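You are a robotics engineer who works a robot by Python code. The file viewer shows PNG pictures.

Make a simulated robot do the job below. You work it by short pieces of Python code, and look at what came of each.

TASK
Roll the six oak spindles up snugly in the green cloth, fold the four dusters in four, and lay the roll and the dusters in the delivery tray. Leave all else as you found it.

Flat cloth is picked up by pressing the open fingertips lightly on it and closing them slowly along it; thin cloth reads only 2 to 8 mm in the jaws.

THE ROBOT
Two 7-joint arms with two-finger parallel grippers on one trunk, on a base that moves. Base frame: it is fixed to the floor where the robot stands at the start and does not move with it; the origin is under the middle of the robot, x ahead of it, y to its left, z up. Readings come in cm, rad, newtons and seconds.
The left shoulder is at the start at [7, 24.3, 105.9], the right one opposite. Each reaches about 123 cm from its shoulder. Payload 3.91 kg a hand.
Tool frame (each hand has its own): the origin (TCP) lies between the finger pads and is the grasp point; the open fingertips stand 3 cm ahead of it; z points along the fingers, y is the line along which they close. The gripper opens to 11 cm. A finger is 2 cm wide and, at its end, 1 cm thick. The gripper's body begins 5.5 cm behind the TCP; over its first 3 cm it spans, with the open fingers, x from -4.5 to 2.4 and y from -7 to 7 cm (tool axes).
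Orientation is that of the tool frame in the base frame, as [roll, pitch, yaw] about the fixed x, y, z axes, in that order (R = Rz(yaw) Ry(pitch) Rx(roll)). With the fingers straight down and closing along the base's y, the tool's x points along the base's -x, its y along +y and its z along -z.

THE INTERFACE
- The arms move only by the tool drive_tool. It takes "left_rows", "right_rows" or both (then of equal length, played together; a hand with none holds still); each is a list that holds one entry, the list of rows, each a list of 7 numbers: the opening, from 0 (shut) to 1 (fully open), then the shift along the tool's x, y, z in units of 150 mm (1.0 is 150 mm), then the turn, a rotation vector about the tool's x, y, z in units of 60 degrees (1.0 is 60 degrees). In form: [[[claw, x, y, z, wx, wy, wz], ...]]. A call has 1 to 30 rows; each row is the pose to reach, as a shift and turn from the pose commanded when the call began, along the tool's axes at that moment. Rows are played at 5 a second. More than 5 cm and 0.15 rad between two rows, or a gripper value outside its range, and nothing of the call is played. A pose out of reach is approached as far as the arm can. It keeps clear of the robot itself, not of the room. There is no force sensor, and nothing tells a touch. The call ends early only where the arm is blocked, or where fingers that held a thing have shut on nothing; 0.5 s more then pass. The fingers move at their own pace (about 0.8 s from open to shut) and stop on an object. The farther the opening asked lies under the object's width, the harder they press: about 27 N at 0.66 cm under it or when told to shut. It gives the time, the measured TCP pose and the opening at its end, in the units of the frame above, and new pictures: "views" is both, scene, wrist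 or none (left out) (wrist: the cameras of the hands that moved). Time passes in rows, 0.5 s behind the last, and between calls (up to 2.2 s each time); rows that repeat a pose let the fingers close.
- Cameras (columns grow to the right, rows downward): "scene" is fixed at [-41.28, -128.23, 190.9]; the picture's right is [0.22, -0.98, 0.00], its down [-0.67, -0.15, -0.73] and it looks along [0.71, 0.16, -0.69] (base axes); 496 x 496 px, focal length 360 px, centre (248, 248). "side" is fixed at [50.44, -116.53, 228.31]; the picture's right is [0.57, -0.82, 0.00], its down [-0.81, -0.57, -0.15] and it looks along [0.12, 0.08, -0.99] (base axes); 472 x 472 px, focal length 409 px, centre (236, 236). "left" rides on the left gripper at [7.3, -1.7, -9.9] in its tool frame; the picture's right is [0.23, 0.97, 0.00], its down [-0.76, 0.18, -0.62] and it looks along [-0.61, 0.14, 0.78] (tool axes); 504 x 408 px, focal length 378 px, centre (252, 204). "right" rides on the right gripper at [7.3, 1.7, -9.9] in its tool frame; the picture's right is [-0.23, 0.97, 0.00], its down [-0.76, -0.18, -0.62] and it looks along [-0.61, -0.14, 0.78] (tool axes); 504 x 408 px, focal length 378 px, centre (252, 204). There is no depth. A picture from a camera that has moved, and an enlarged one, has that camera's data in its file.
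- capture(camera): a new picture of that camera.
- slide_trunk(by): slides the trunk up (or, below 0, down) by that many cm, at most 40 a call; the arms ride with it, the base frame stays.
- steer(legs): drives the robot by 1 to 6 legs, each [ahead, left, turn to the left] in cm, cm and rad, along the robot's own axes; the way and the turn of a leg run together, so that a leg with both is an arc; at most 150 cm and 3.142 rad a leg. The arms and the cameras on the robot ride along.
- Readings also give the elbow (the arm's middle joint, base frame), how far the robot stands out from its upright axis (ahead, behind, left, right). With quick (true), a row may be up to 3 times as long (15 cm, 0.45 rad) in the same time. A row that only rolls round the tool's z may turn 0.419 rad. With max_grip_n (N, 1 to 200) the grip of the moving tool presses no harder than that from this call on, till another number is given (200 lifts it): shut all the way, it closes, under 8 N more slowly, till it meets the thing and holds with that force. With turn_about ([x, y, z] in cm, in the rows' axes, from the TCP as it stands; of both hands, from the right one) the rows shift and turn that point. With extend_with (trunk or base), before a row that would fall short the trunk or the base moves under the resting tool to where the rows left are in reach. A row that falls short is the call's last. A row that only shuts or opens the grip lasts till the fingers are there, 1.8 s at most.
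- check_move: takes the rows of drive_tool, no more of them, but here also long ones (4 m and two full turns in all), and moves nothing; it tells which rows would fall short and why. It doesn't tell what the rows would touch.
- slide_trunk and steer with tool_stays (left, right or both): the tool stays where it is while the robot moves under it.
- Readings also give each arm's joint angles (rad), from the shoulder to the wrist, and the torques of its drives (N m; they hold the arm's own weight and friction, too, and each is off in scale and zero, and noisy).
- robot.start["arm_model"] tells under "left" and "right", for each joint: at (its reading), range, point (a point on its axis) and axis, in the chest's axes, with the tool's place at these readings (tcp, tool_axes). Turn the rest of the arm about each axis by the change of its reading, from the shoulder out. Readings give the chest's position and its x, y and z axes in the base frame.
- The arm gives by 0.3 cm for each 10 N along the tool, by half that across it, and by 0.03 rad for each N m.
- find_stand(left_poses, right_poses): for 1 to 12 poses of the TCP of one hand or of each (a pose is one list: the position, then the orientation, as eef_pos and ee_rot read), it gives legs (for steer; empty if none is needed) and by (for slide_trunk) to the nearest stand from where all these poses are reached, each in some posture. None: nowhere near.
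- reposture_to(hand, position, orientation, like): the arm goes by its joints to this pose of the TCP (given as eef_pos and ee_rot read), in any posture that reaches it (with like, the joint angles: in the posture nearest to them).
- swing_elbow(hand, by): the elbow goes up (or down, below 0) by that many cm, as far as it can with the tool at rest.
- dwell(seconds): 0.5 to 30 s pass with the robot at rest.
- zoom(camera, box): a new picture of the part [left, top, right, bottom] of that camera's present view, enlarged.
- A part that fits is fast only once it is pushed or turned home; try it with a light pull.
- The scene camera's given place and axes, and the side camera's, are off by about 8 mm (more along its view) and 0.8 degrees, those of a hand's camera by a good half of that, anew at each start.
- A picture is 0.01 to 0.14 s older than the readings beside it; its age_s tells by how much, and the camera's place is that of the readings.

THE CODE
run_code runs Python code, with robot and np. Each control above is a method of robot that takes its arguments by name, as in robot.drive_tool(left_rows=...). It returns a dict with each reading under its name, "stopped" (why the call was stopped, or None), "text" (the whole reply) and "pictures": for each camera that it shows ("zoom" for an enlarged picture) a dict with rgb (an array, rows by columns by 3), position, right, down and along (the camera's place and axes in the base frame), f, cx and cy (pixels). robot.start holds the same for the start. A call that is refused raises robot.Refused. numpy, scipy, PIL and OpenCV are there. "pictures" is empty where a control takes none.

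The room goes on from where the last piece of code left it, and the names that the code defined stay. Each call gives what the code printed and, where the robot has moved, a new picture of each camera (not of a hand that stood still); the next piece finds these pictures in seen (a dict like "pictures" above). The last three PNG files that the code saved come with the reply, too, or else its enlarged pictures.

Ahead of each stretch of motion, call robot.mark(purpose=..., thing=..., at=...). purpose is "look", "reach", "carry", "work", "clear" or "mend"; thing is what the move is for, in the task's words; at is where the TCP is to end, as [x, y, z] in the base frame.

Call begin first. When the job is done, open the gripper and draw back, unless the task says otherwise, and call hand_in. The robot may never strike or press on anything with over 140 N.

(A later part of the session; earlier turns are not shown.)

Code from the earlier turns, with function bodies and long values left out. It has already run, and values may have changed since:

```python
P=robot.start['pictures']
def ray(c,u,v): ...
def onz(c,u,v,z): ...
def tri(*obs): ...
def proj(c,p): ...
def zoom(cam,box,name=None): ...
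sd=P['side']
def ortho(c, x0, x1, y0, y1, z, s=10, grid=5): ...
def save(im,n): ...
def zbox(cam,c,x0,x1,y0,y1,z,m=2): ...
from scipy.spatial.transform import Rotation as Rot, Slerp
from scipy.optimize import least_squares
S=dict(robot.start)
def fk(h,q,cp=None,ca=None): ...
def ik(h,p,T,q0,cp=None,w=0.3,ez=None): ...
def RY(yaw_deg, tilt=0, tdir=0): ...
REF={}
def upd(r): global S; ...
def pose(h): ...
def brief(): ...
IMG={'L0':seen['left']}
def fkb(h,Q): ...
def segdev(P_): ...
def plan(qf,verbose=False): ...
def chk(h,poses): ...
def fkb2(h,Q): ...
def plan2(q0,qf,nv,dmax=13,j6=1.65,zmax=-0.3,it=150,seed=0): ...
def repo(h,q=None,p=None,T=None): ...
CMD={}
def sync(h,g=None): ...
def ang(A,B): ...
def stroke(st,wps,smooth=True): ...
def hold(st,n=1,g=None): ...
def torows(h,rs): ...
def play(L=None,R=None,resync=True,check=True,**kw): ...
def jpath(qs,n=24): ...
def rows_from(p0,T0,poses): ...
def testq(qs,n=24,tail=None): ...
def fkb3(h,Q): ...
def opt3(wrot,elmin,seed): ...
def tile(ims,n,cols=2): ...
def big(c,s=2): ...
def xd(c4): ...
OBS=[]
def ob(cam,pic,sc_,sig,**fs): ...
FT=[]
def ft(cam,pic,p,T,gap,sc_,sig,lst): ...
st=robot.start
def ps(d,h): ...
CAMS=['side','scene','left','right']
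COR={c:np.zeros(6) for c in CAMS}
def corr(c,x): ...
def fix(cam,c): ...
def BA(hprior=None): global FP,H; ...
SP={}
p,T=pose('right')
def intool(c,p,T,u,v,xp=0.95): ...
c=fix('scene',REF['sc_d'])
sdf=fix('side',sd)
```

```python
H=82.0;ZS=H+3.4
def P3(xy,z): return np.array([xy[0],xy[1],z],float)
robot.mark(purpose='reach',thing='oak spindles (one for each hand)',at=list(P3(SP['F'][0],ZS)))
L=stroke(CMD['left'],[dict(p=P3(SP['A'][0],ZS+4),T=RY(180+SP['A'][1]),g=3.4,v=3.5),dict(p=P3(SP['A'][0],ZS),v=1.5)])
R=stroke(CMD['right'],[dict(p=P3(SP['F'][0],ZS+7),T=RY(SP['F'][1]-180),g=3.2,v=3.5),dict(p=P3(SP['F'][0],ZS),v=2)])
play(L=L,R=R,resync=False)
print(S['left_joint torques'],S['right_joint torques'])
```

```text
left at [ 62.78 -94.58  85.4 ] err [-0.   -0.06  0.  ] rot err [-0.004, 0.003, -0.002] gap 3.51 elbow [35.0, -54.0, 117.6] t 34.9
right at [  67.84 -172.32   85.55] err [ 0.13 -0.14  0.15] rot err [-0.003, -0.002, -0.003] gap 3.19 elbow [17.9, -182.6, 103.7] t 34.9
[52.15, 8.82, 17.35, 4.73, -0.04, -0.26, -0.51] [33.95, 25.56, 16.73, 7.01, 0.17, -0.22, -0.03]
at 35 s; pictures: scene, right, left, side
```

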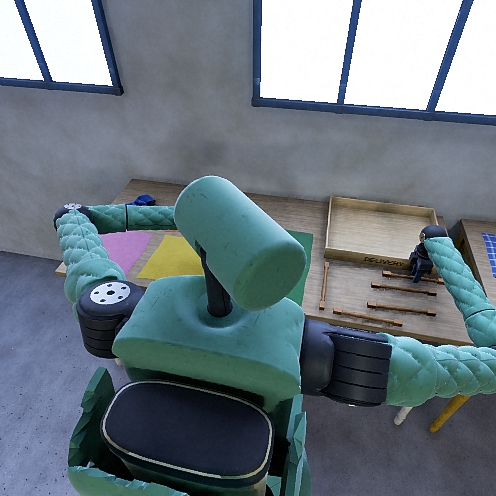

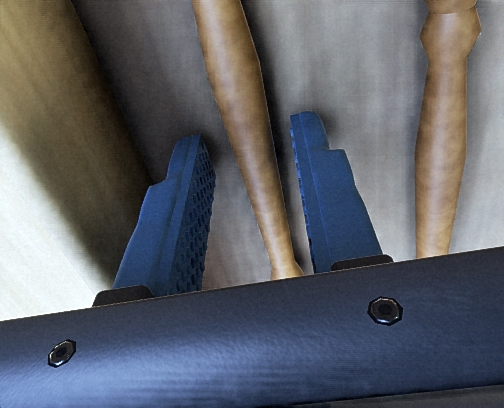

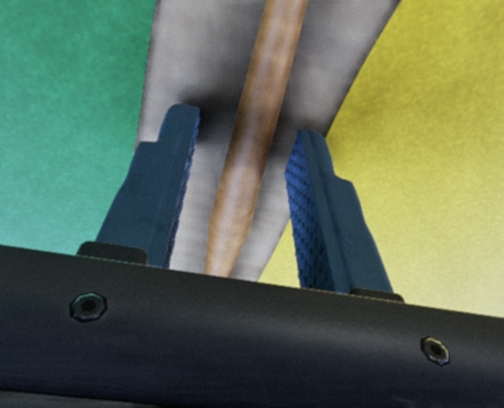

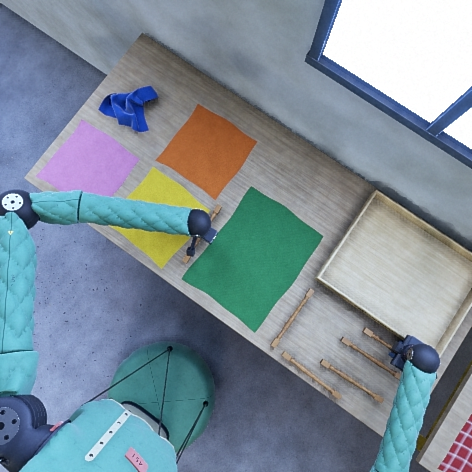

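```python
sync('left');sync('right')
play(L=hold(CMD['left'],1,0),R=hold(CMD['right'],1,0),resync=False)
def side_of(n,d):
    c,a=SP[n];a=np.radians(a);return c+d*np.array([-np.sin(a),np.cos(a)])
tA=side_of('B',3.3);tF=side_of('E',-3.3)+np.array([0,-0.1]);print(tA,tF)
robot.mark(purpose='carry',thing='oak spindles, to gather them in rows of three',at=list(P3(tA,ZS)))
L=stroke(CMD['left'],[dict(d=[0,0,4],v=2.5),dict(p=P3(tA,ZS+4),T=RY(180+SP['B'][1])),dict(p=P3(tA,ZS+1.6),v=1.5)])
R=stroke(CMD['right'],[dict(d=[0,0,2],v=1),dict(p=P3(tF,ZS+2),T=RY(SP['E'][1]-180),v=1.2),dict(p=P3(tF,ZS+1.6),v=1)])
play(L=L,R=R)
```

```text
left at [ 62.76 -94.59  85.37] err [-0.02 -0.01 -0.03] rot err [0.002, 0.0, -0.0] gap 1.62 elbow [35.0, -54.0, 117.6] t 35.7
right at [  67.83 -172.31   85.54] err [-0.01  0.01 -0.01] rot err [-0.0, 0.001, 0.01] gap 1.62 elbow [17.9, -182.6, 103.7] t 35.7
[  56.84 -134.22] [  64.12 -167.57]
left at [  56.85 -134.2    86.92] err [ 0.01  0.02 -0.08] rot err [0.002, -0.003, 0.004] gap 1.62 elbow [48.6, -84.8, 114.0] t 39.2
right at [  64.06 -167.56   86.93] err [-0.06  0.01 -0.07] rot err [-0.003, -0.0, 0.007] gap 1.62 elbow [15.9, -183.6, 103.7] t 39.2
at 39 s; pictures: scene, right, left, side
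```

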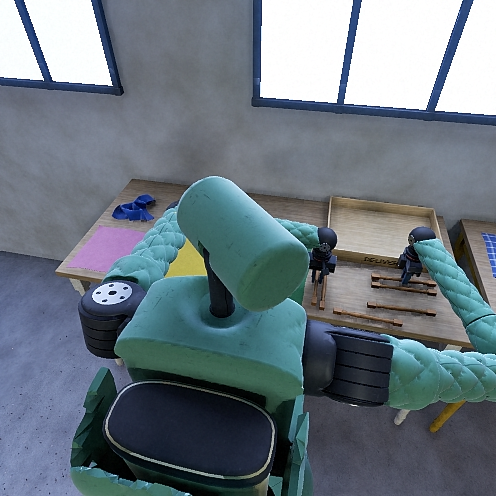

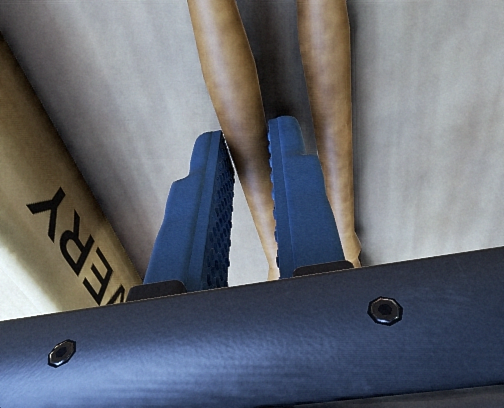

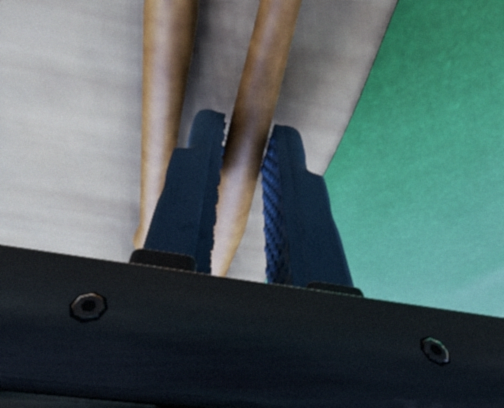

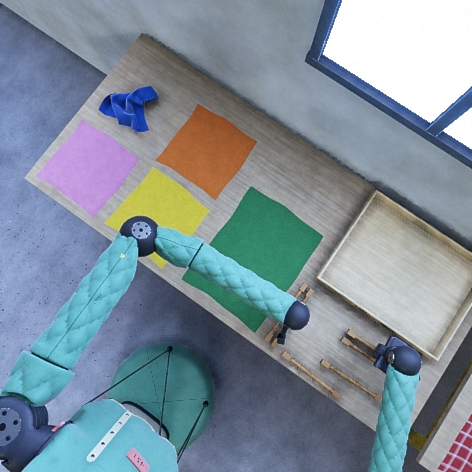

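```python
L=stroke(CMD['left'],[dict(p=P3(tA,85.42),v=1)]);R=stroke(CMD['right'],[dict(p=P3(tF,85.57),v=1)])
n=max(len(L),len(R));L+=hold(L[-1],n-len(L))+hold(L[-1],2,2.3);R+=hold(R[-1],n-len(R))+hold(R[-1],2,2.3)
play(L=L,R=R,resync=False)
robot.mark(purpose='reach',thing='third oak spindle of the first row',at=list(P3(SP['D'][0],ZS)))
L=stroke(CMD['left'],[dict(d=[0,0,4],v=2),dict(p=[51,-91,99],T=RY(90),g=4)])
R=stroke(CMD['right'],[dict(d=[0,0,4],v=2),dict(p=P3(SP['D'][0],ZS+4),T=RY(SP['D'][1]-180),g=3.4,v=3),dict(p=P3(SP['D'][0],ZS),v=1.5)])
R+=hold(R[-1],2)
play(L=L,R=R)
zD=CMD['right'][0][2]
play(R=hold(CMD['right'],1,0),resync=False)
tD=side_of('E',3.3);print(tD)
robot.mark(purpose='carry',thing='oak spindle, to its row',at=list(P3(tD,ZS)))
R=stroke(CMD['right'],[dict(d=[0,0,2],v=1.3),dict(p=P3(tD,ZS+2),T=RY(SP['E'][1]-180),v=2),dict(p=P3(tD,zD+.05),v=.9)])
R+=hold(R[-1],1)+hold(R[-1],2,2.3)
play(R=R)
cE=SP['E'][0]
robot.mark(purpose='reach',thing='first row of three oak spindles',at=list(P3(cE,ZS)))
play(R=stroke(CMD['right'],[dict(d=[0,0,3.5],v=2),dict(p=P3(cE,ZS+3.5),g=10.2,n=3)]))
```

```text
left at [  56.8  -134.3    85.42] err [-0.04 -0.08  0.  ] rot err [0.002, 0.001, -0.006] gap 2.32 elbow [48.4, -85.0, 113.1] t 40.7
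right at [  64.12 -167.54   85.62] err [-0.    0.03  0.05] rot err [0.001, 0.002, -0.0] gap 2.32 elbow [15.9, -183.3, 103.2] t 40.7
left at [ 51.13 -90.97  99.03] err [0.13 0.03 0.03] rot err [0.0, 0.002, -0.007] gap 4.03 elbow [28.0, -46.7, 126.4] t 44.4
right at [  50.7  -165.73   85.38] err [-0.    0.02 -0.02] rot err [0.005, -0.001, -0.003] gap 3.42 elbow [5.8, -189.0, 108.5] t 44.4
right at [  50.7  -165.68   85.4 ] err [0.   0.05 0.02] rot err [-0.007, -0.0, -0.0] gap 1.62 elbow [5.8, -189.0, 108.5] t 44.9
[  57.52 -167.62]
right at [  57.53 -167.61   85.49] err [0.01 0.01 0.06] rot err [-0.003, 0.004, -0.0] gap 2.32 elbow [10.5, -186.5, 105.4] t 47.8
right at [  60.82 -167.48   88.92] err [-0.    0.06  0.02] rot err [-0.002, -0.004, 0.0] gap 10.21 elbow [13.4, -185.4, 105.2] t 49.5
at 50 s; pictures: scene, right, left, side
```

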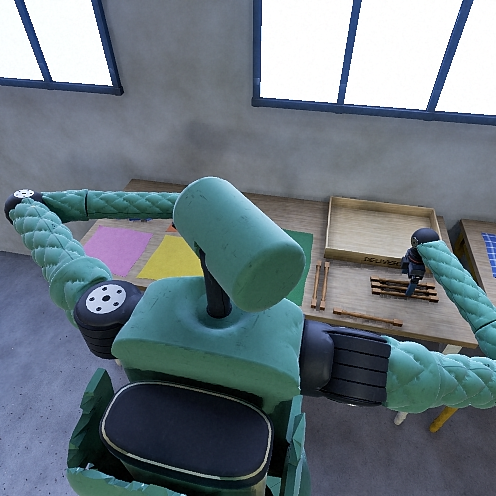

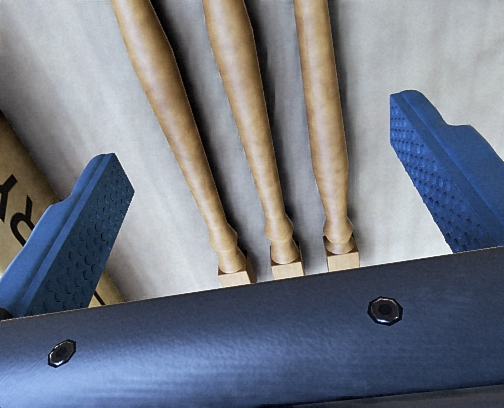

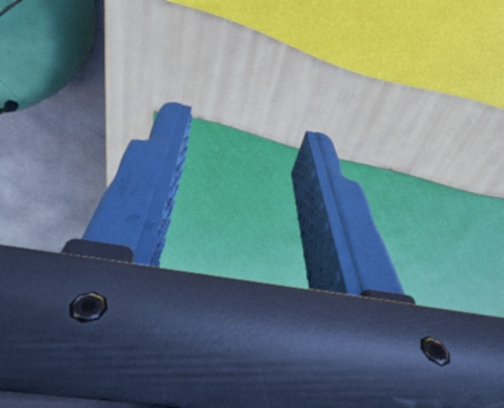

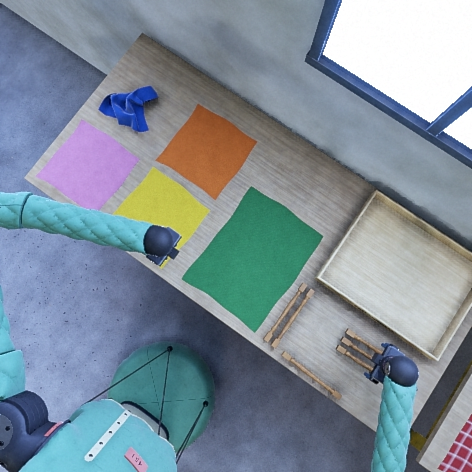

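```python
IMG['L2']=seen['left']
R=stroke(CMD['right'],[dict(p=P3(cE,ZS-.05),v=1.3)])
for g in(9,8,7.2,6.4,5.6,4.8,4.2,4.2): R+=hold(R[-1],1,g)
play(R=R)
save(ortho(fix('side',REF['sd_c']),40,92,-136,-92,82.15,16),'a.png')
z=zoom('side',[325,315,425,415],'b.png')
```

```text
right at [  60.81 -167.62   85.32] err [-0.01 -0.08 -0.03] rot err [-0.0, 0.004, 0.002] gap 5.22 elbow [13.2, -184.89, 104.1] t 62.4
at 64 s; pictures: scene, right, side, a.png, b.png
```

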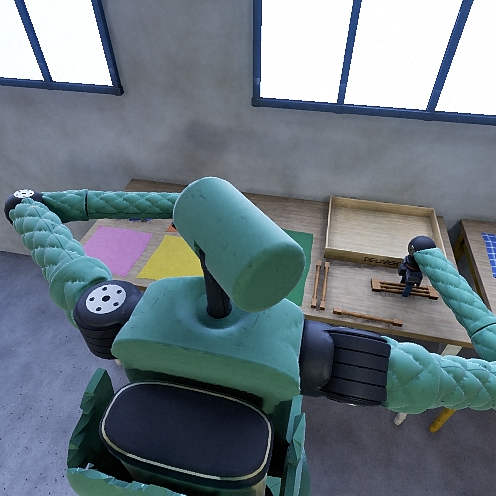

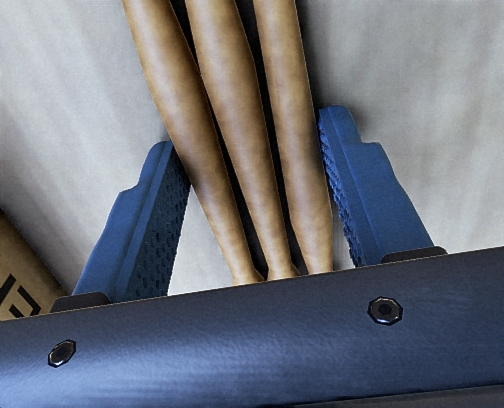

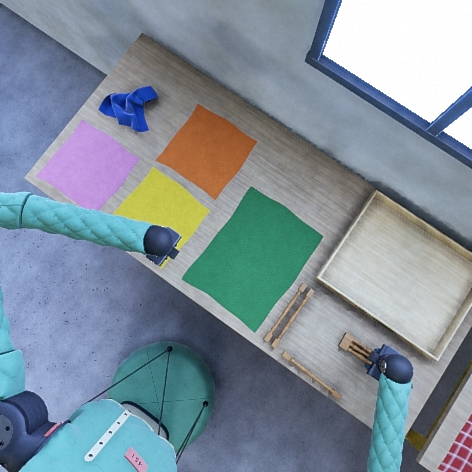

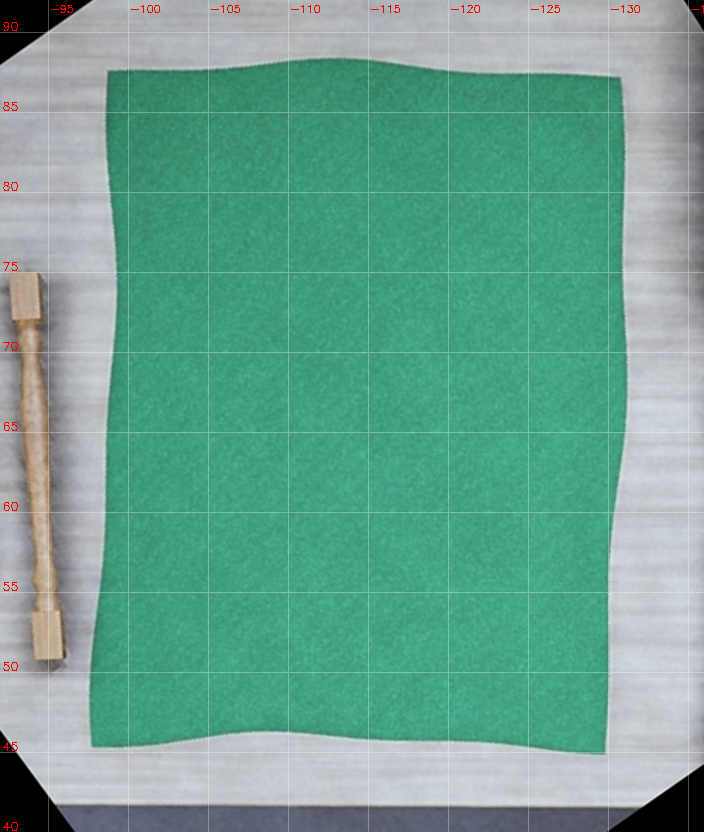

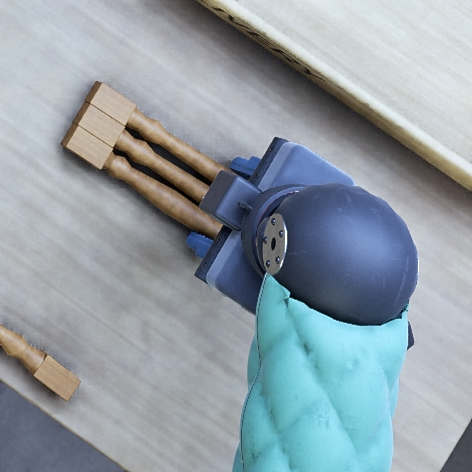

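```python
BX,BY,BA_=61.7,-114.3,89.0
robot.mark(purpose='carry',thing='first row of three oak spindles, onto the green cloth',at=[BX,BY,85.6])
R=stroke(CMD['right'],[dict(d=[0,0,5],v=2),dict(p=[BX,BY,90.3],T=RY(BA_-180),v=3.8),dict(p=[BX,BY,86.6],v=1.5)])
play(R=R)
play(R=stroke(CMD['right'],[dict(p=[BX,BY,85.62],T=RY(BA_-180),v=.6)]),resync=False)
print(S['right_joint angles'],S['right_joint torques'])
z=zoom('left',[150,180,450,408],'a.png')
```

```text
right at [  61.74 -114.26   86.61] err [0.04 0.04 0.01] rot err [0.002, -0.006, 0.001] gap 5.22 elbow [38.1, -158.7, 99.8] t 70.1
right at [  61.7  -114.32   85.59] err [ 0.   -0.02 -0.03] rot err [-0.002, 0.006, 0.002] gap 5.22 elbow [37.9, -158.6, 99.4] t 71.8
[0.949, 0.417, -1.204, 1.737, 1.021, -1.726, -0.4] [43.02, 1.35, 17.44, 8.31, 0.0, 0.15, 0.11]
at 73 s; pictures: scene, right, side, a.png
```

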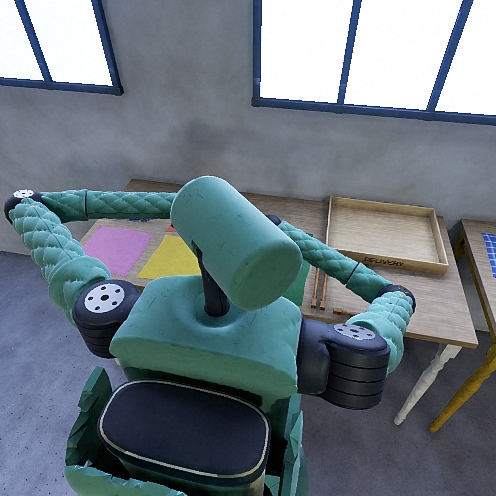

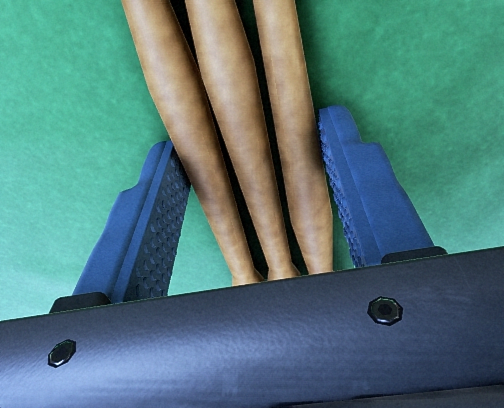

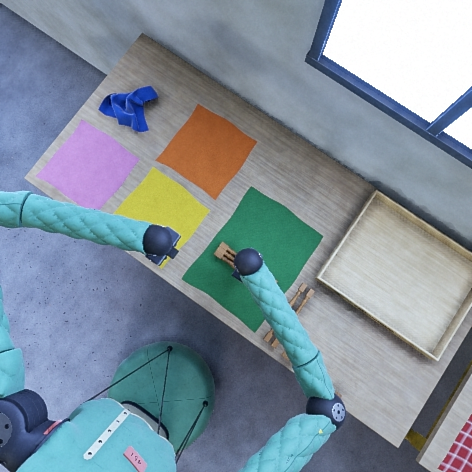

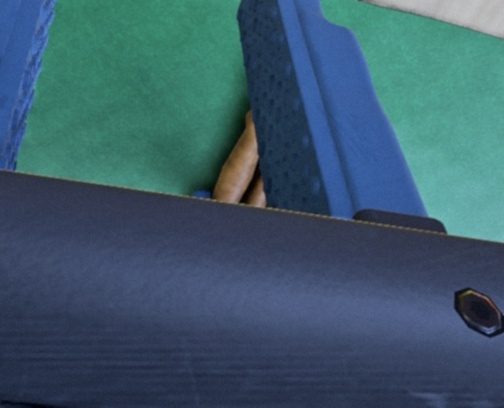

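```python
play(R=hold(CMD['right'],1,6.3),resync=False)
robot.mark(purpose='reach',thing='last loose oak spindle',at=list(P3(SP['C'][0],ZS)))
R=stroke(CMD['right'],[dict(d=[0,0,4.5],v=2),dict(p=P3(SP['C'][0],ZS+4.5),T=RY(SP['C'][1]-180),g=3.6),dict(p=P3(SP['C'][0],ZS),v=1.5)])
play(R=R)
z=zoom('side',[215,225,335,345]);save(ortho(fix('side',z),42,75,-145,-98,83.9,20),'a.png')
```

```text
right at [  61.72 -114.36   85.67] err [ 0.02 -0.06  0.05] rot err [-0.003, 0.006, 0.002] gap 6.32 elbow [37.9, -158.6, 99.5] t 75.6
right at [  44.31 -153.43   85.48] err [-0.09  0.04  0.08] rot err [0.0, 0.007, 0.003] gap 3.51 elbow [9.9, -189.5, 112.7] t 80.3
at 80 s; pictures: scene, right, side, a.png
```

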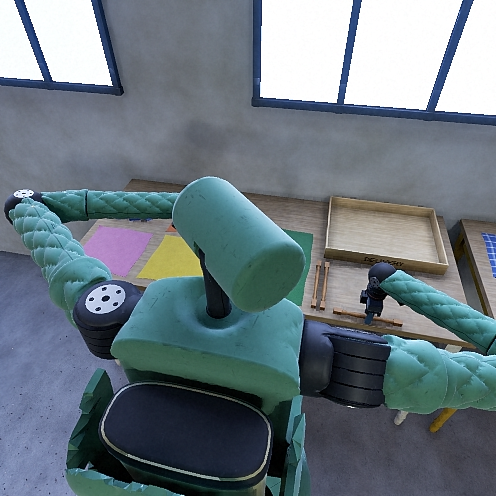

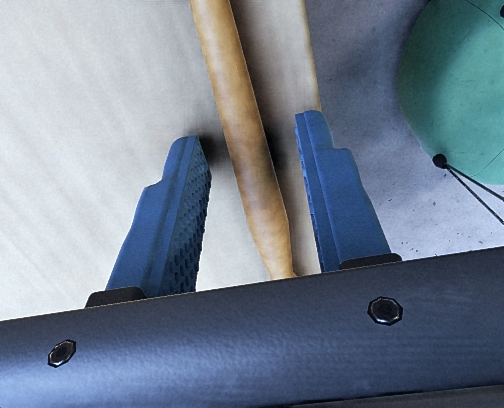

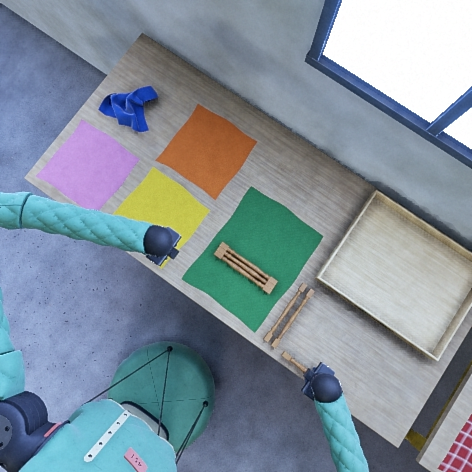

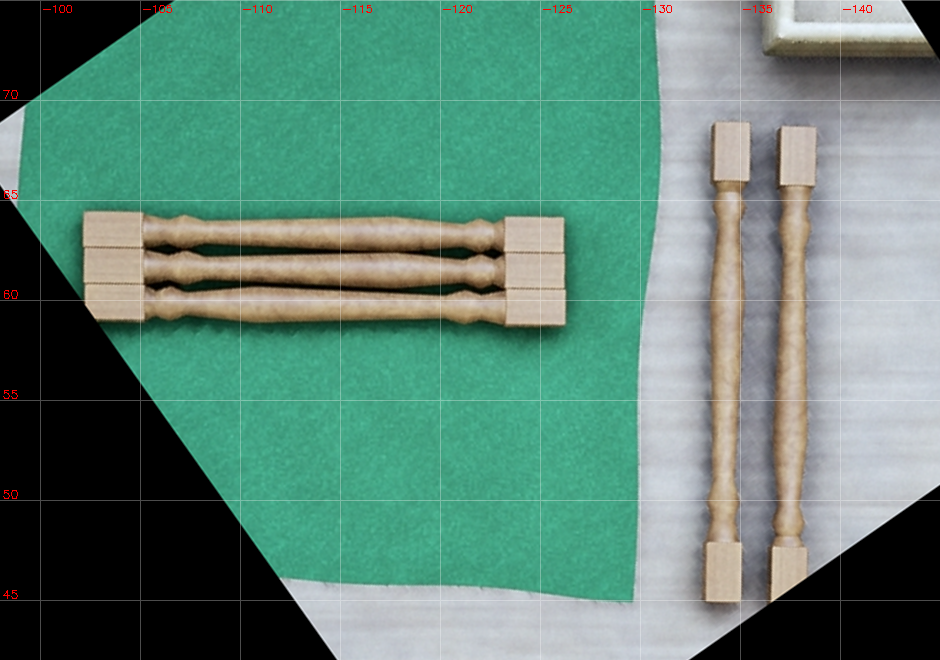

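```python
zC=CMD['right'][0][2]
play(R=hold(CMD['right'],1,0),resync=False)
tC=side_of('B',-3.3)+np.array([0.05,0]);yB=180+SP['B'][1]
robot.mark(purpose='carry',thing='oak spindle, to its row',at=list(P3(tC,ZS)))
R=stroke(CMD['right'],[dict(d=[0,0,3.5],v=2),dict(p=P3(tC,ZS+3.5),T=RY(yB)),dict(p=P3(tC,ZS+1.8),v=1.2)])
play(R=R)
R=stroke(CMD['right'],[dict(p=P3(tC,zC+.05),T=RY(yB),v=.9)]);R+=hold(R[-1],1,2.3)
play(R=R)
cB=SP['B'][0]+np.array([0.05,-0.03])
robot.mark(purpose='reach',thing='second row of three oak spindles',at=list(P3(cB,ZS)))
R=stroke(CMD['right'],[dict(d=[0,0,3.5],v=2),dict(p=P3(cB,ZS+3.5),T=RY(yB),g=10.0,n=3)])
play(R=R)
```

```text
right at [  44.27 -153.41   85.52] err [-0.04  0.02  0.04] rot err [0.0, 0.002, 0.0] gap 1.62 elbow [9.9, -189.5, 112.7] t 80.8
right at [  56.77 -140.93   87.2 ] err [ 0.04 -0.11  0.  ] rot err [-0.002, -0.002, -0.002] gap 1.62 elbow [22.9, -178.2, 101.31] t 85.2
right at [  56.73 -140.78   85.52] err [ 0.    0.04 -0.01] rot err [-0.002, 0.0, -0.002] gap 2.32 elbow [22.6, -177.9, 100.7] t 86.5
right at [  56.81 -137.62   88.96] err [ 0.   -0.07  0.06] rot err [-0.004, 0.002, -0.002] gap 10.0 elbow [25.0, -176.1, 100.6] t 88.4
at 88 s; pictures: scene, right, side
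```

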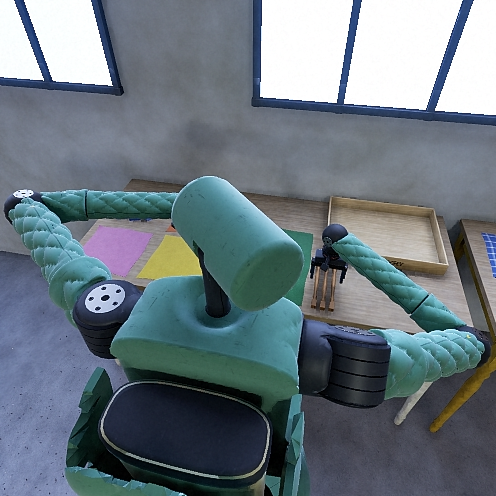

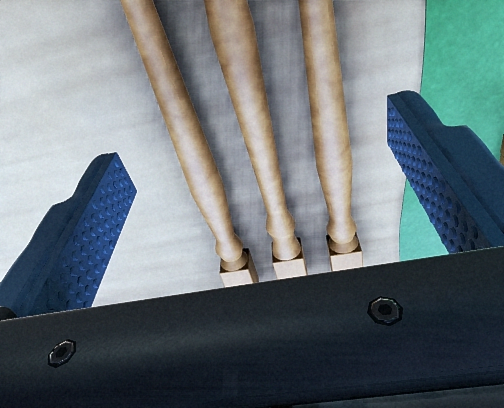

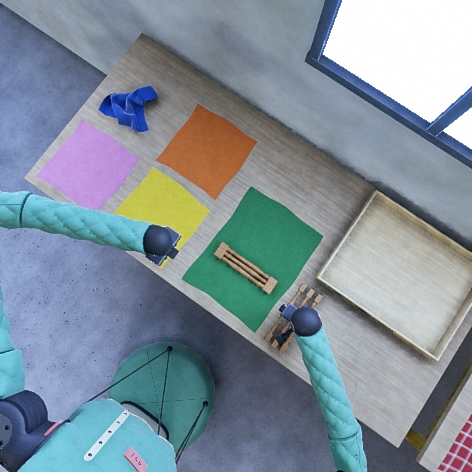

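```python
R=stroke(CMD['right'],[dict(p=P3(cB,ZS-.03),T=RY(yB),v=1.3)])
play(R=R)
R=stroke(CMD['right'],[dict(d=[0,0,-.03],g=4.2,n=7)],smooth=False)
play(R=R);z2=CMD['right'][0][2];print('grip z',z2)
assert 5.0<S['right_finger_gap']<5.5
robot.mark(purpose='carry',thing='second row of three oak spindles, onto the first',at=[BX,BY,87.4])
R=stroke(CMD['right'],[dict(d=[0,0,4.5],v=2),dict(p=[BX,BY,90],T=RY(BA_-180),w=.12),dict(p=[BX,BY,88.5],v=1)])
play(R=R)
z=zoom('side',[205,225,285,305],'a.png')
```

```text
right at [  56.8  -137.53   85.32] err [-0.01  0.02 -0.05] rot err [0.007, -0.003, -0.0] gap 10.0 elbow [24.0, -175.9, 99.3] t 89.8
right at [  56.8  -137.53   85.29] err [0. 0. 0.] rot err [-0.0, -0.002, -0.0] gap 5.22 elbow [24.0, -175.9, 99.3] t 96.3
grip z 85.29
right at [  61.73 -114.28   88.44] err [ 0.03  0.02 -0.06] rot err [-0.007, 0.002, -0.002] gap 5.22 elbow [39.7, -159.5, 102.9] t 101.7
at 103 s; pictures: scene, right, side, a.png
```

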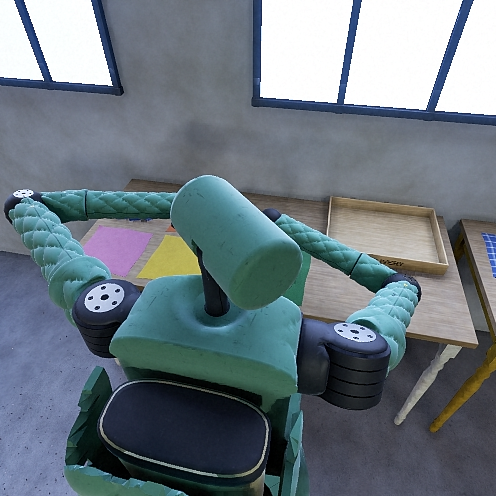

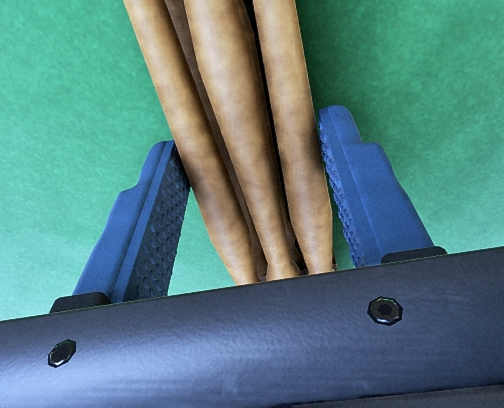

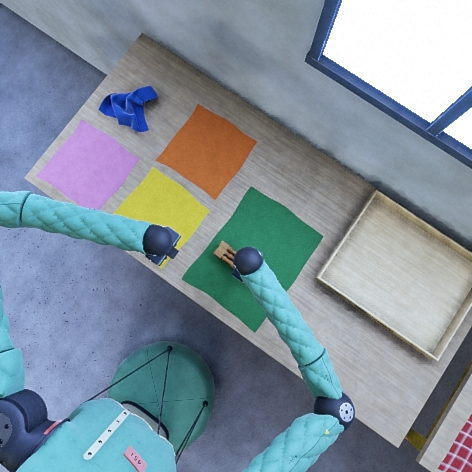

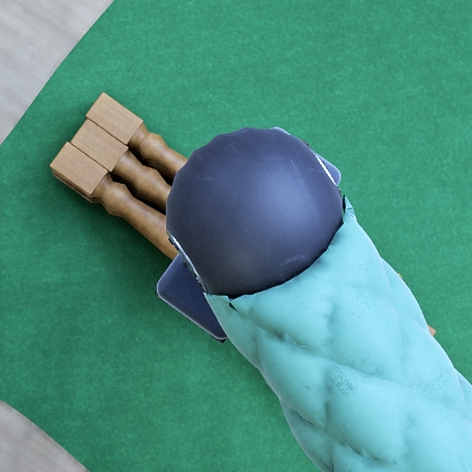

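```python
print(S['right_joint torques'])
play(R=stroke(CMD['right'],[dict(p=[BX-.03,BY,87.15],T=RY(BA_-180),v=.5)]),resync=False)
print(S['right_joint torques'])
```

```text
[44.04, 0.79, 17.77, 7.36, 0.04, -0.09, -0.13]
right at [  61.61 -114.27   87.2 ] err [-0.06  0.03  0.05] rot err [0.004, -0.002, 0.007] gap 5.22 elbow [39.3, -159.6, 102.4] t 106.3
[43.39, 0.86, 17.15, 7.04, -0.03, -0.33, 0.18]
at 107 s; pictures: scene, right, side
```

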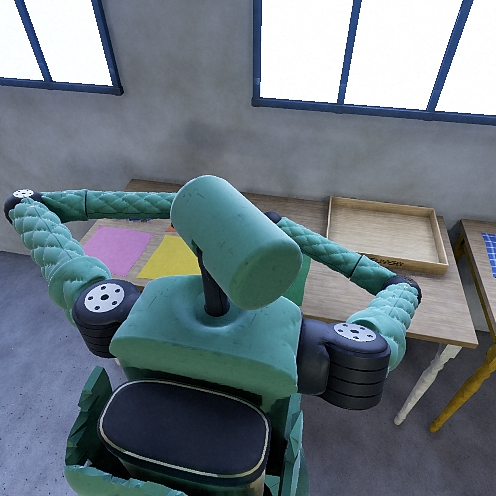

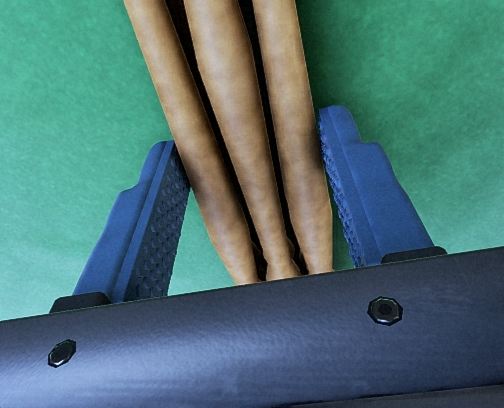

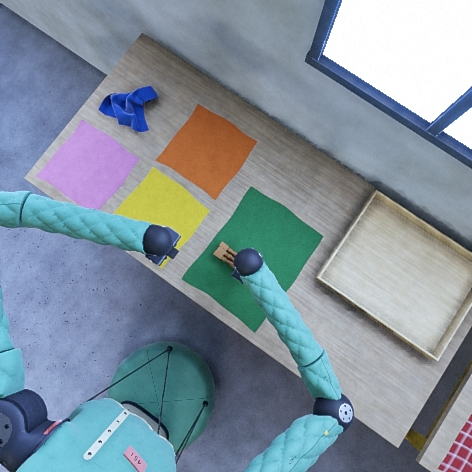

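```python
play(R=hold(CMD['right'],1,6.2))
gl=np.array([48.6,-102.5]);gr=np.array([48.2,-125.5])
robot.mark(purpose='reach',thing='near edge of the green cloth',at=[48.2,-125.5,85.0])
R=stroke(CMD['right'],[dict(d=[0,0,3.5],v=1.8),dict(p=P3(gr,90),T=RY(-91),g=3.6,v=3.5),dict(p=P3(gr,86.5),v=1.5)])
L=stroke(CMD['left'],[dict(p=[50.5,-93,96],n=4),dict(p=P3(gl,90),T=RY(89),g=3.6,v=3),dict(p=P3(gl,86.5),v=1.5)])
play(L=L,R=R)
print(S['left_joint torques'],S['right_joint torques'])
z=zoom('side',[185,215,305,335]);save(ortho(fix('side',z),42,70,-134,-95,85.7,20),'a.png')
l=robot.capture(camera='left')['pictures']['left'];r=robot.capture(camera='right')['pictures']['right']
tile([ortho(fix('left',l),42,58,-112,-96,82.1,30,grid=2),ortho(fix('right',r),42,58,-132,-116,82.1,30,grid=2)],'b.png')
```

```text
right at [  61.63 -114.34   87.25] err [-0.04 -0.04  0.1 ] rot err [0.002, -0.0, 0.007] gap 6.21 elbow [39.3, -159.6, 102.4] t 109.5
left at [  48.7  -102.54   86.46] err [ 0.1  -0.04 -0.04] rot err [0.0, 0.007, 0.004] gap 3.71 elbow [36.7, -55.5, 119.1] t 113.1
right at [  48.18 -125.36   86.35] err [-0.02  0.14 -0.15] rot err [0.002, -0.002, -0.005] gap 3.51 elbow [30.3, -172.4, 102.0] t 113.1
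[47.21, 7.03, 16.05, 5.85, -0.16, -0.59, -0.39] [33.88, 8.19, 15.83, 8.45, 0.05, -0.16, -0.01]
at 113 s; pictures: scene, right, left, side, a.png, b.png
```

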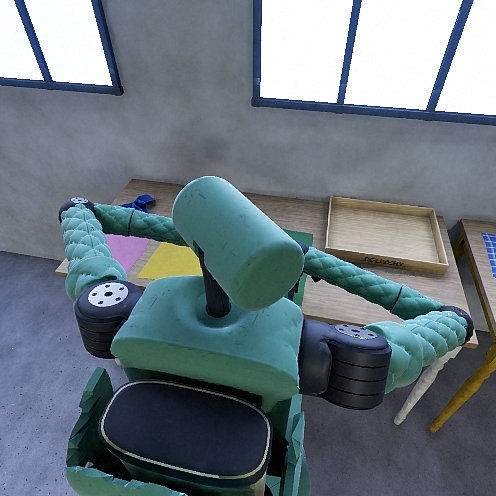

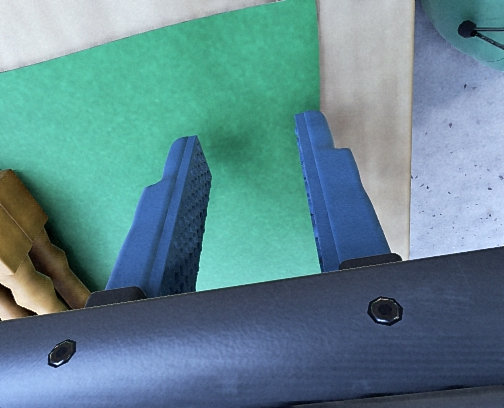

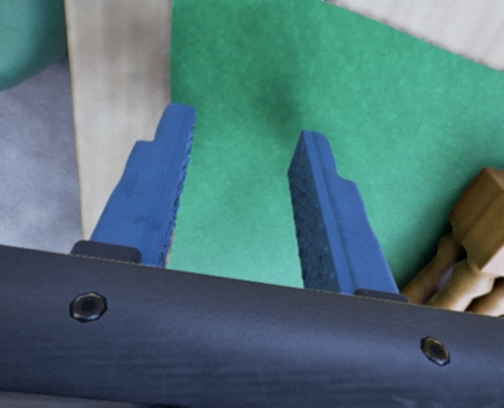

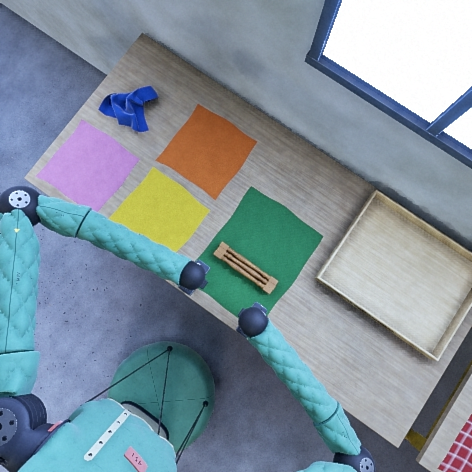

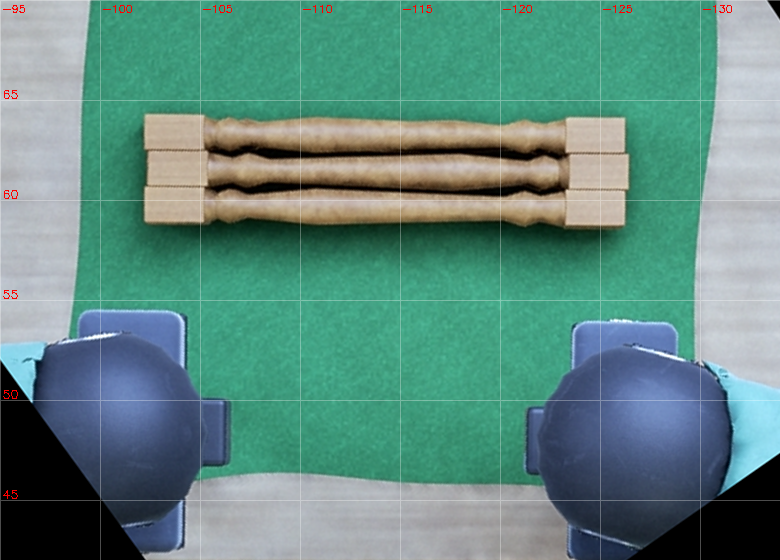

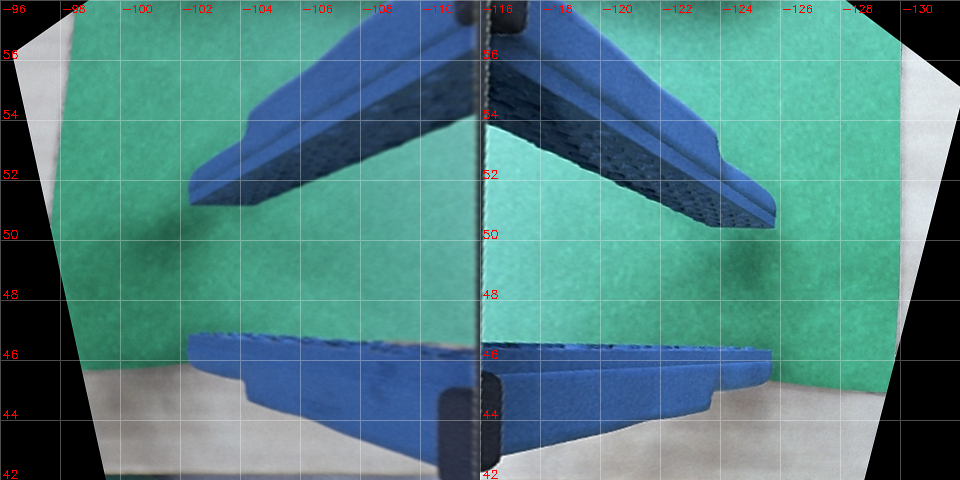

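```python
def tip2tcp(tip,T): return np.array(tip,float)-3*T[:,2]
def flap_path(x_tip,y,xb,yaw,tilt=50,slack=.3,end=12):
    r0=xb-x_tip-slack;out=[]
    for a in np.linspace(180,90,7)[1:]:
        out.append(np.array([xb-.1+r0*np.cos(np.radians(a)),y,82.15+r0*np.sin(np.radians(a))]))
    r1=r0-3.7
    for a in np.linspace(90,end,6)[1:]:
        out.append(np.array([xb-.1+r1*np.cos(np.radians(a)),y,85.85+r1*np.sin(np.radians(a))]))
    n=len(out);W=[]
    for i,t in enumerate(out):
        T=RY(yaw,tilt*(i+1)/n,0);W.append(dict(p=tip2tcp(t,T),T=T,n=1.3))
    return W
for h,x,y,xb,yaw in(('left',50.35,-102.5,59,89),('right',49.8,-125.5,58.8,-91)):
    chk(h,[(w['p'],w['T']) for w in flap_path(x,y,xb,yaw)])
L=stroke(CMD['left'],[dict(p=P3(gl,84.88),T=RY(89),v=.5)]);R=stroke(CMD['right'],[dict(p=P3(gr,84.88),T=RY(-91),v=.5)])
play(L=L,R=R,resync=False)
print(S['left_joint torques'],S['right_joint torques'])
```

```text
{'stopped': None, 'text': 'every row is in reach', 'every row is in reach': ''}
{'stopped': None, 'text': 'every row is in reach', 'every row is in reach': ''}
left at [  48.56 -102.54   85.17] err [-0.04 -0.04  0.29] rot err [-0.0, -0.002, -0.002] gap 3.68 elbow [36.8, -55.7, 118.6] t 115.1
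right at [  48.2  -125.49   85.13] err [0.   0.01 0.25] rot err [0.002, 0.002, 0.003] gap 3.51 elbow [30.0, -172.4, 101.7] t 115.1
[44.29, 7.33, 12.18, 4.36, -0.34, -0.64, -0.58] [31.31, 8.7, 13.65, 5.69, -0.02, -0.22, 0.02]
at 115 s; pictures: scene, right, left, side
```

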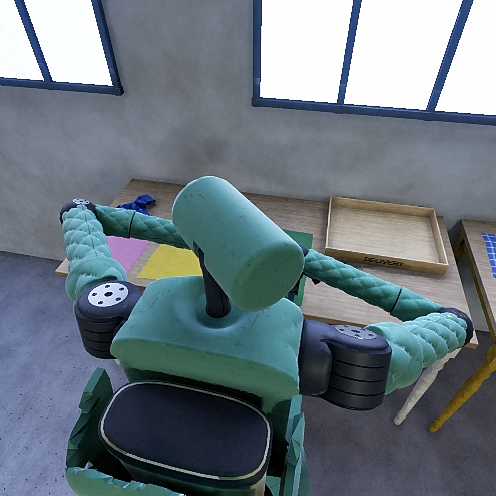

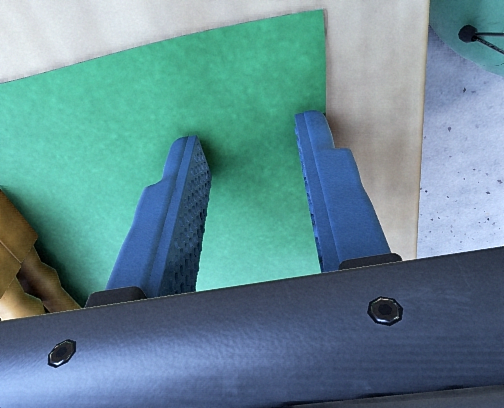

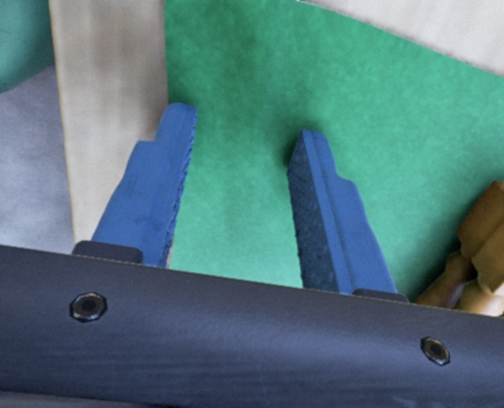

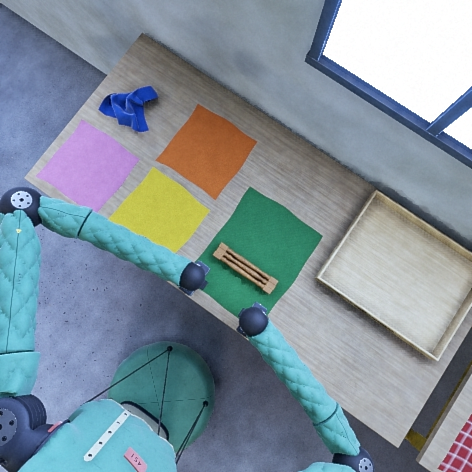

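```python
def pinch_rows(st,g0,shift_dir,n=6,gend=.4,dz=0):
    p,T,_=st;out=[];sd_=np.array(shift_dir,float)
    for i in range(1,n+1):
        g=g0*(1-i/n);out.append((p+sd_*(g0-max(g,gend))/2+np.array([0,0,dz*i/n]),T,g))
    return out+[out[-1]]*2
robot.mark(purpose='work',thing='green cloth: wrap its near end over the spindles',at=[65.8,-125.5,88.8])
play(L=pinch_rows(CMD['left'],3.68,[1,0,0]),R=pinch_rows(CMD['right'],3.51,[1,0,0]),resync=False)
```

```text
left at [  50.14 -102.54   85.17] err [-0.1  -0.04  0.29] rot err [-0.002, -0.006, -0.001] gap 0.23 elbow [37.09, -56.0, 118.7] t 116.9
right at [  49.72 -125.48   85.13] err [-0.04  0.02  0.25] rot err [0.004, 0.007, 0.001] gap 0.2 elbow [30.5, -171.9, 101.8] t 116.9
at 117 s; pictures: scene, right, left, side
```

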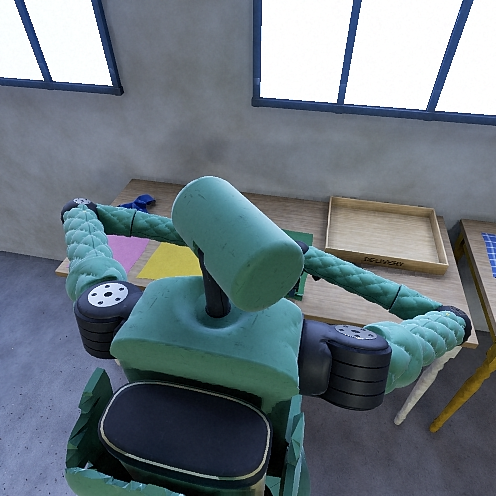

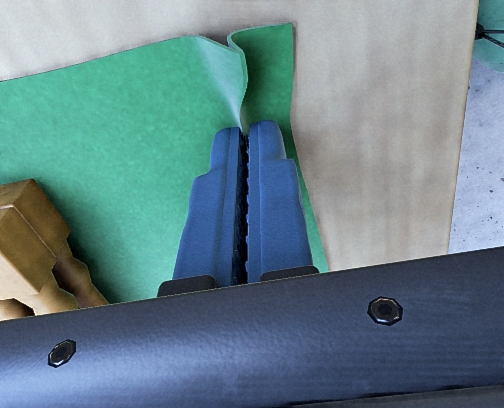

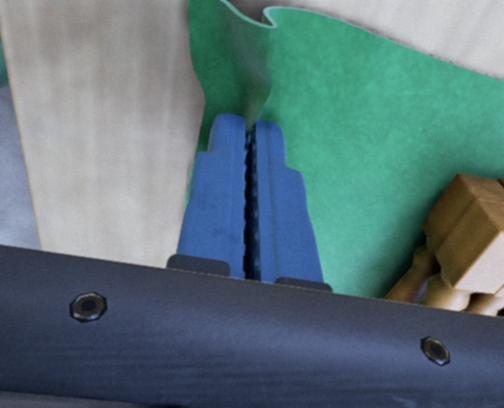

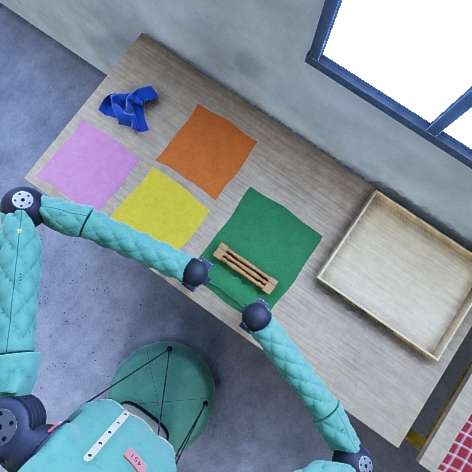

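```python
L=stroke(CMD['left'],flap_path(50.14,-102.5,58.9,89,slack=.2,end=14));R=stroke(CMD['right'],flap_path(49.72,-125.5,58.7,-91,slack=.2,end=14))
play(L=L,R=R)
print(S['left_joint angles'],S['right_joint angles'])
z=zoom('side',[190,215,300,325],'a.png')
```

```text
left at [  65.78 -102.5    89.08] err [-0.03  0.    0.13] rot err [0.001, -0.005, 0.002] gap 0.23 elbow [44.9, -68.9, 117.1] t 120.7
right at [  65.83 -125.43   89.1 ] err [0.   0.07 0.09] rot err [0.003, -0.003, -0.001] gap 0.2 elbow [44.9, -159.4, 116.1] t 120.7
[1.36, 0.496, -1.721, 1.307, 2.089, -1.862, -0.73] [1.342, 0.436, -1.691, 1.276, 2.077, -1.878, -0.681]
at 121 s; pictures: scene, right, left, side, a.png
```

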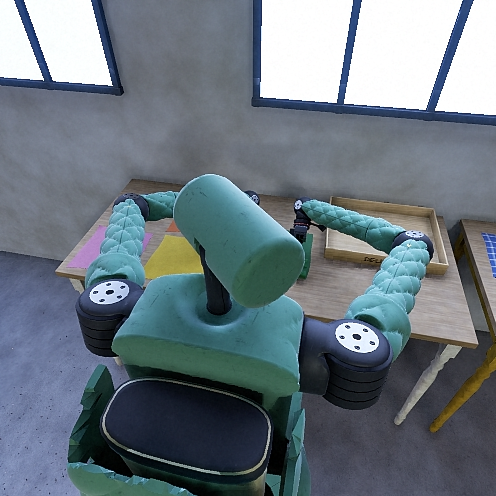

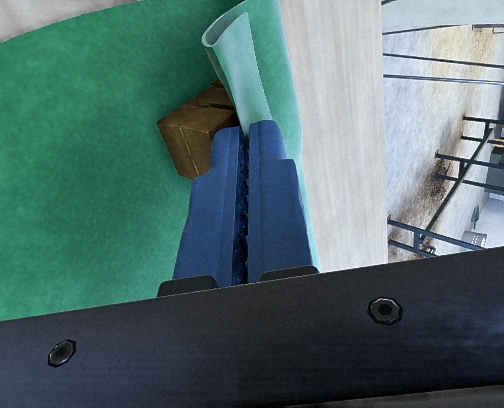

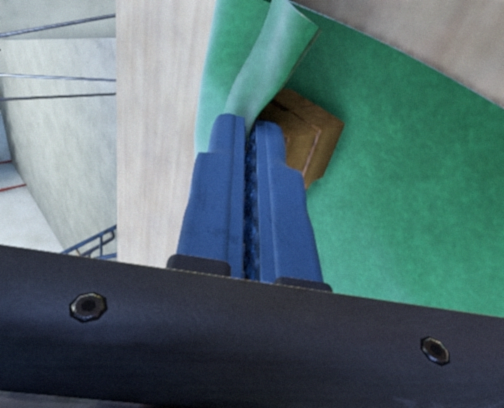

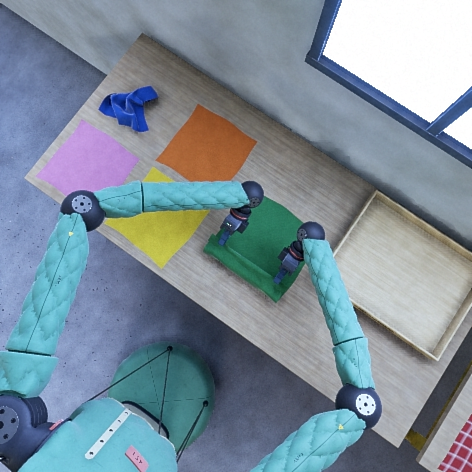

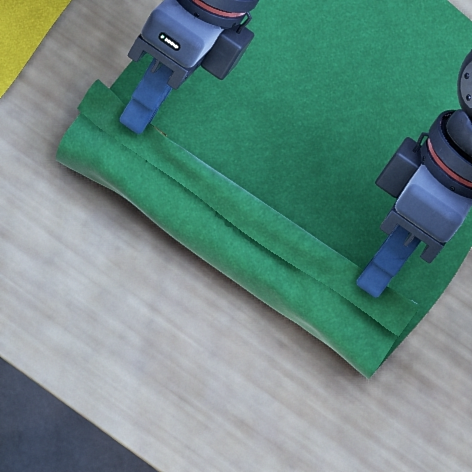

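```python
save(ortho(fix('side',z),50,72,-134,-95,85,22,grid=2),'a.png')
tile([zoom('right',[140,0,340,200])['rgb'],zoom('left',[170,0,370,200])['rgb']],'b.png')
```

```text
at 121 s; pictures: a.png, b.png
```

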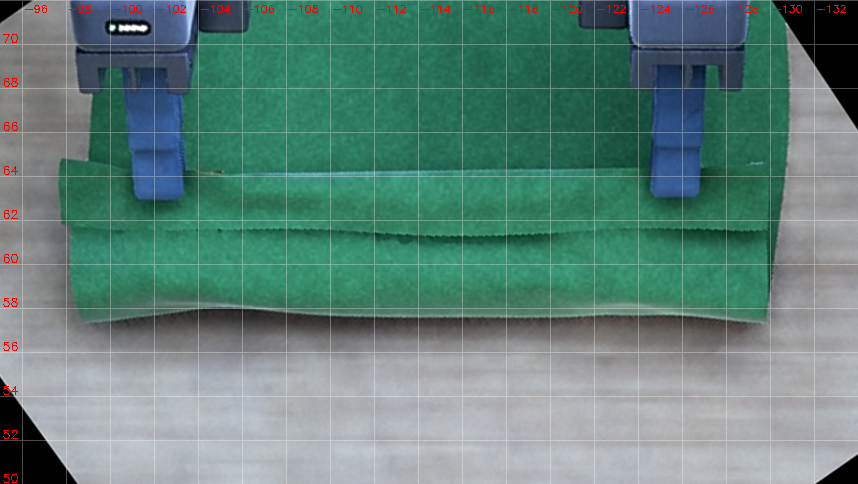

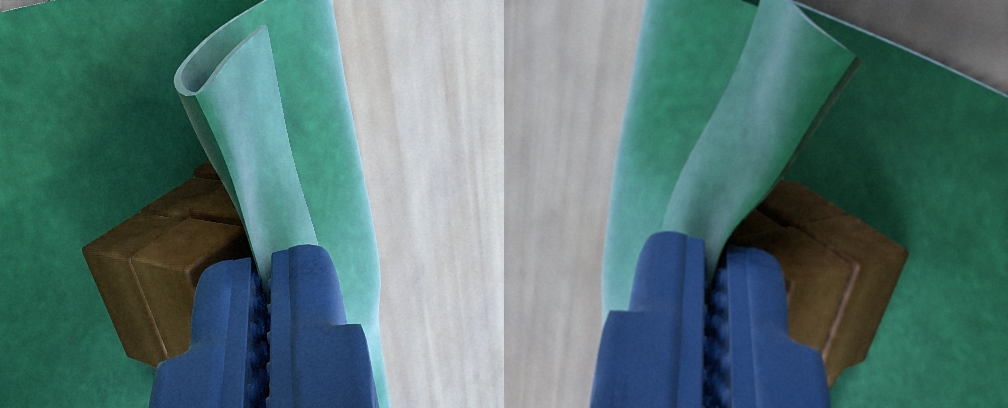

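```python
fl=np.array([84.7,-103.0]);fr=np.array([84.5,-126.0])
robot.mark(purpose='reach',thing='far edge of the green cloth',at=[84.5,-126,85.0])
def rel(h,tgt,yaw):
    a=stroke(CMD[h],[dict(d=[.5,0,.3],g=2.4,n=3)],smooth=False)
    return a+stroke(a[-1],[dict(d=[2.6,0,2.0],g=3.0,v=1.2),dict(p=P3(tgt,90),T=RY(yaw),g=3.6),dict(p=P3(tgt,86.6),v=1.5)])
play(L=rel('left',fl,89),R=rel('right',fr,-91))
z=zoom('side',[190,185,330,325],'a.png');save(ortho(fix('side',z),52,92,-134,-95,84,20,grid=2),'b.png')
```

```text
left at [  84.7  -103.09   86.65] err [ 0.   -0.09  0.05] rot err [-0.0, -0.0, -0.007] gap 3.62 elbow [46.9, -71.9, 121.2] t 124.8
right at [  84.51 -126.06   86.37] err [ 0.01 -0.06 -0.23] rot err [0.002, 0.006, 0.003] gap 3.6 elbow [46.8, -157.0, 121.4] t 124.8
at 125 s; pictures: scene, right, left, side, a.png, b.png
```

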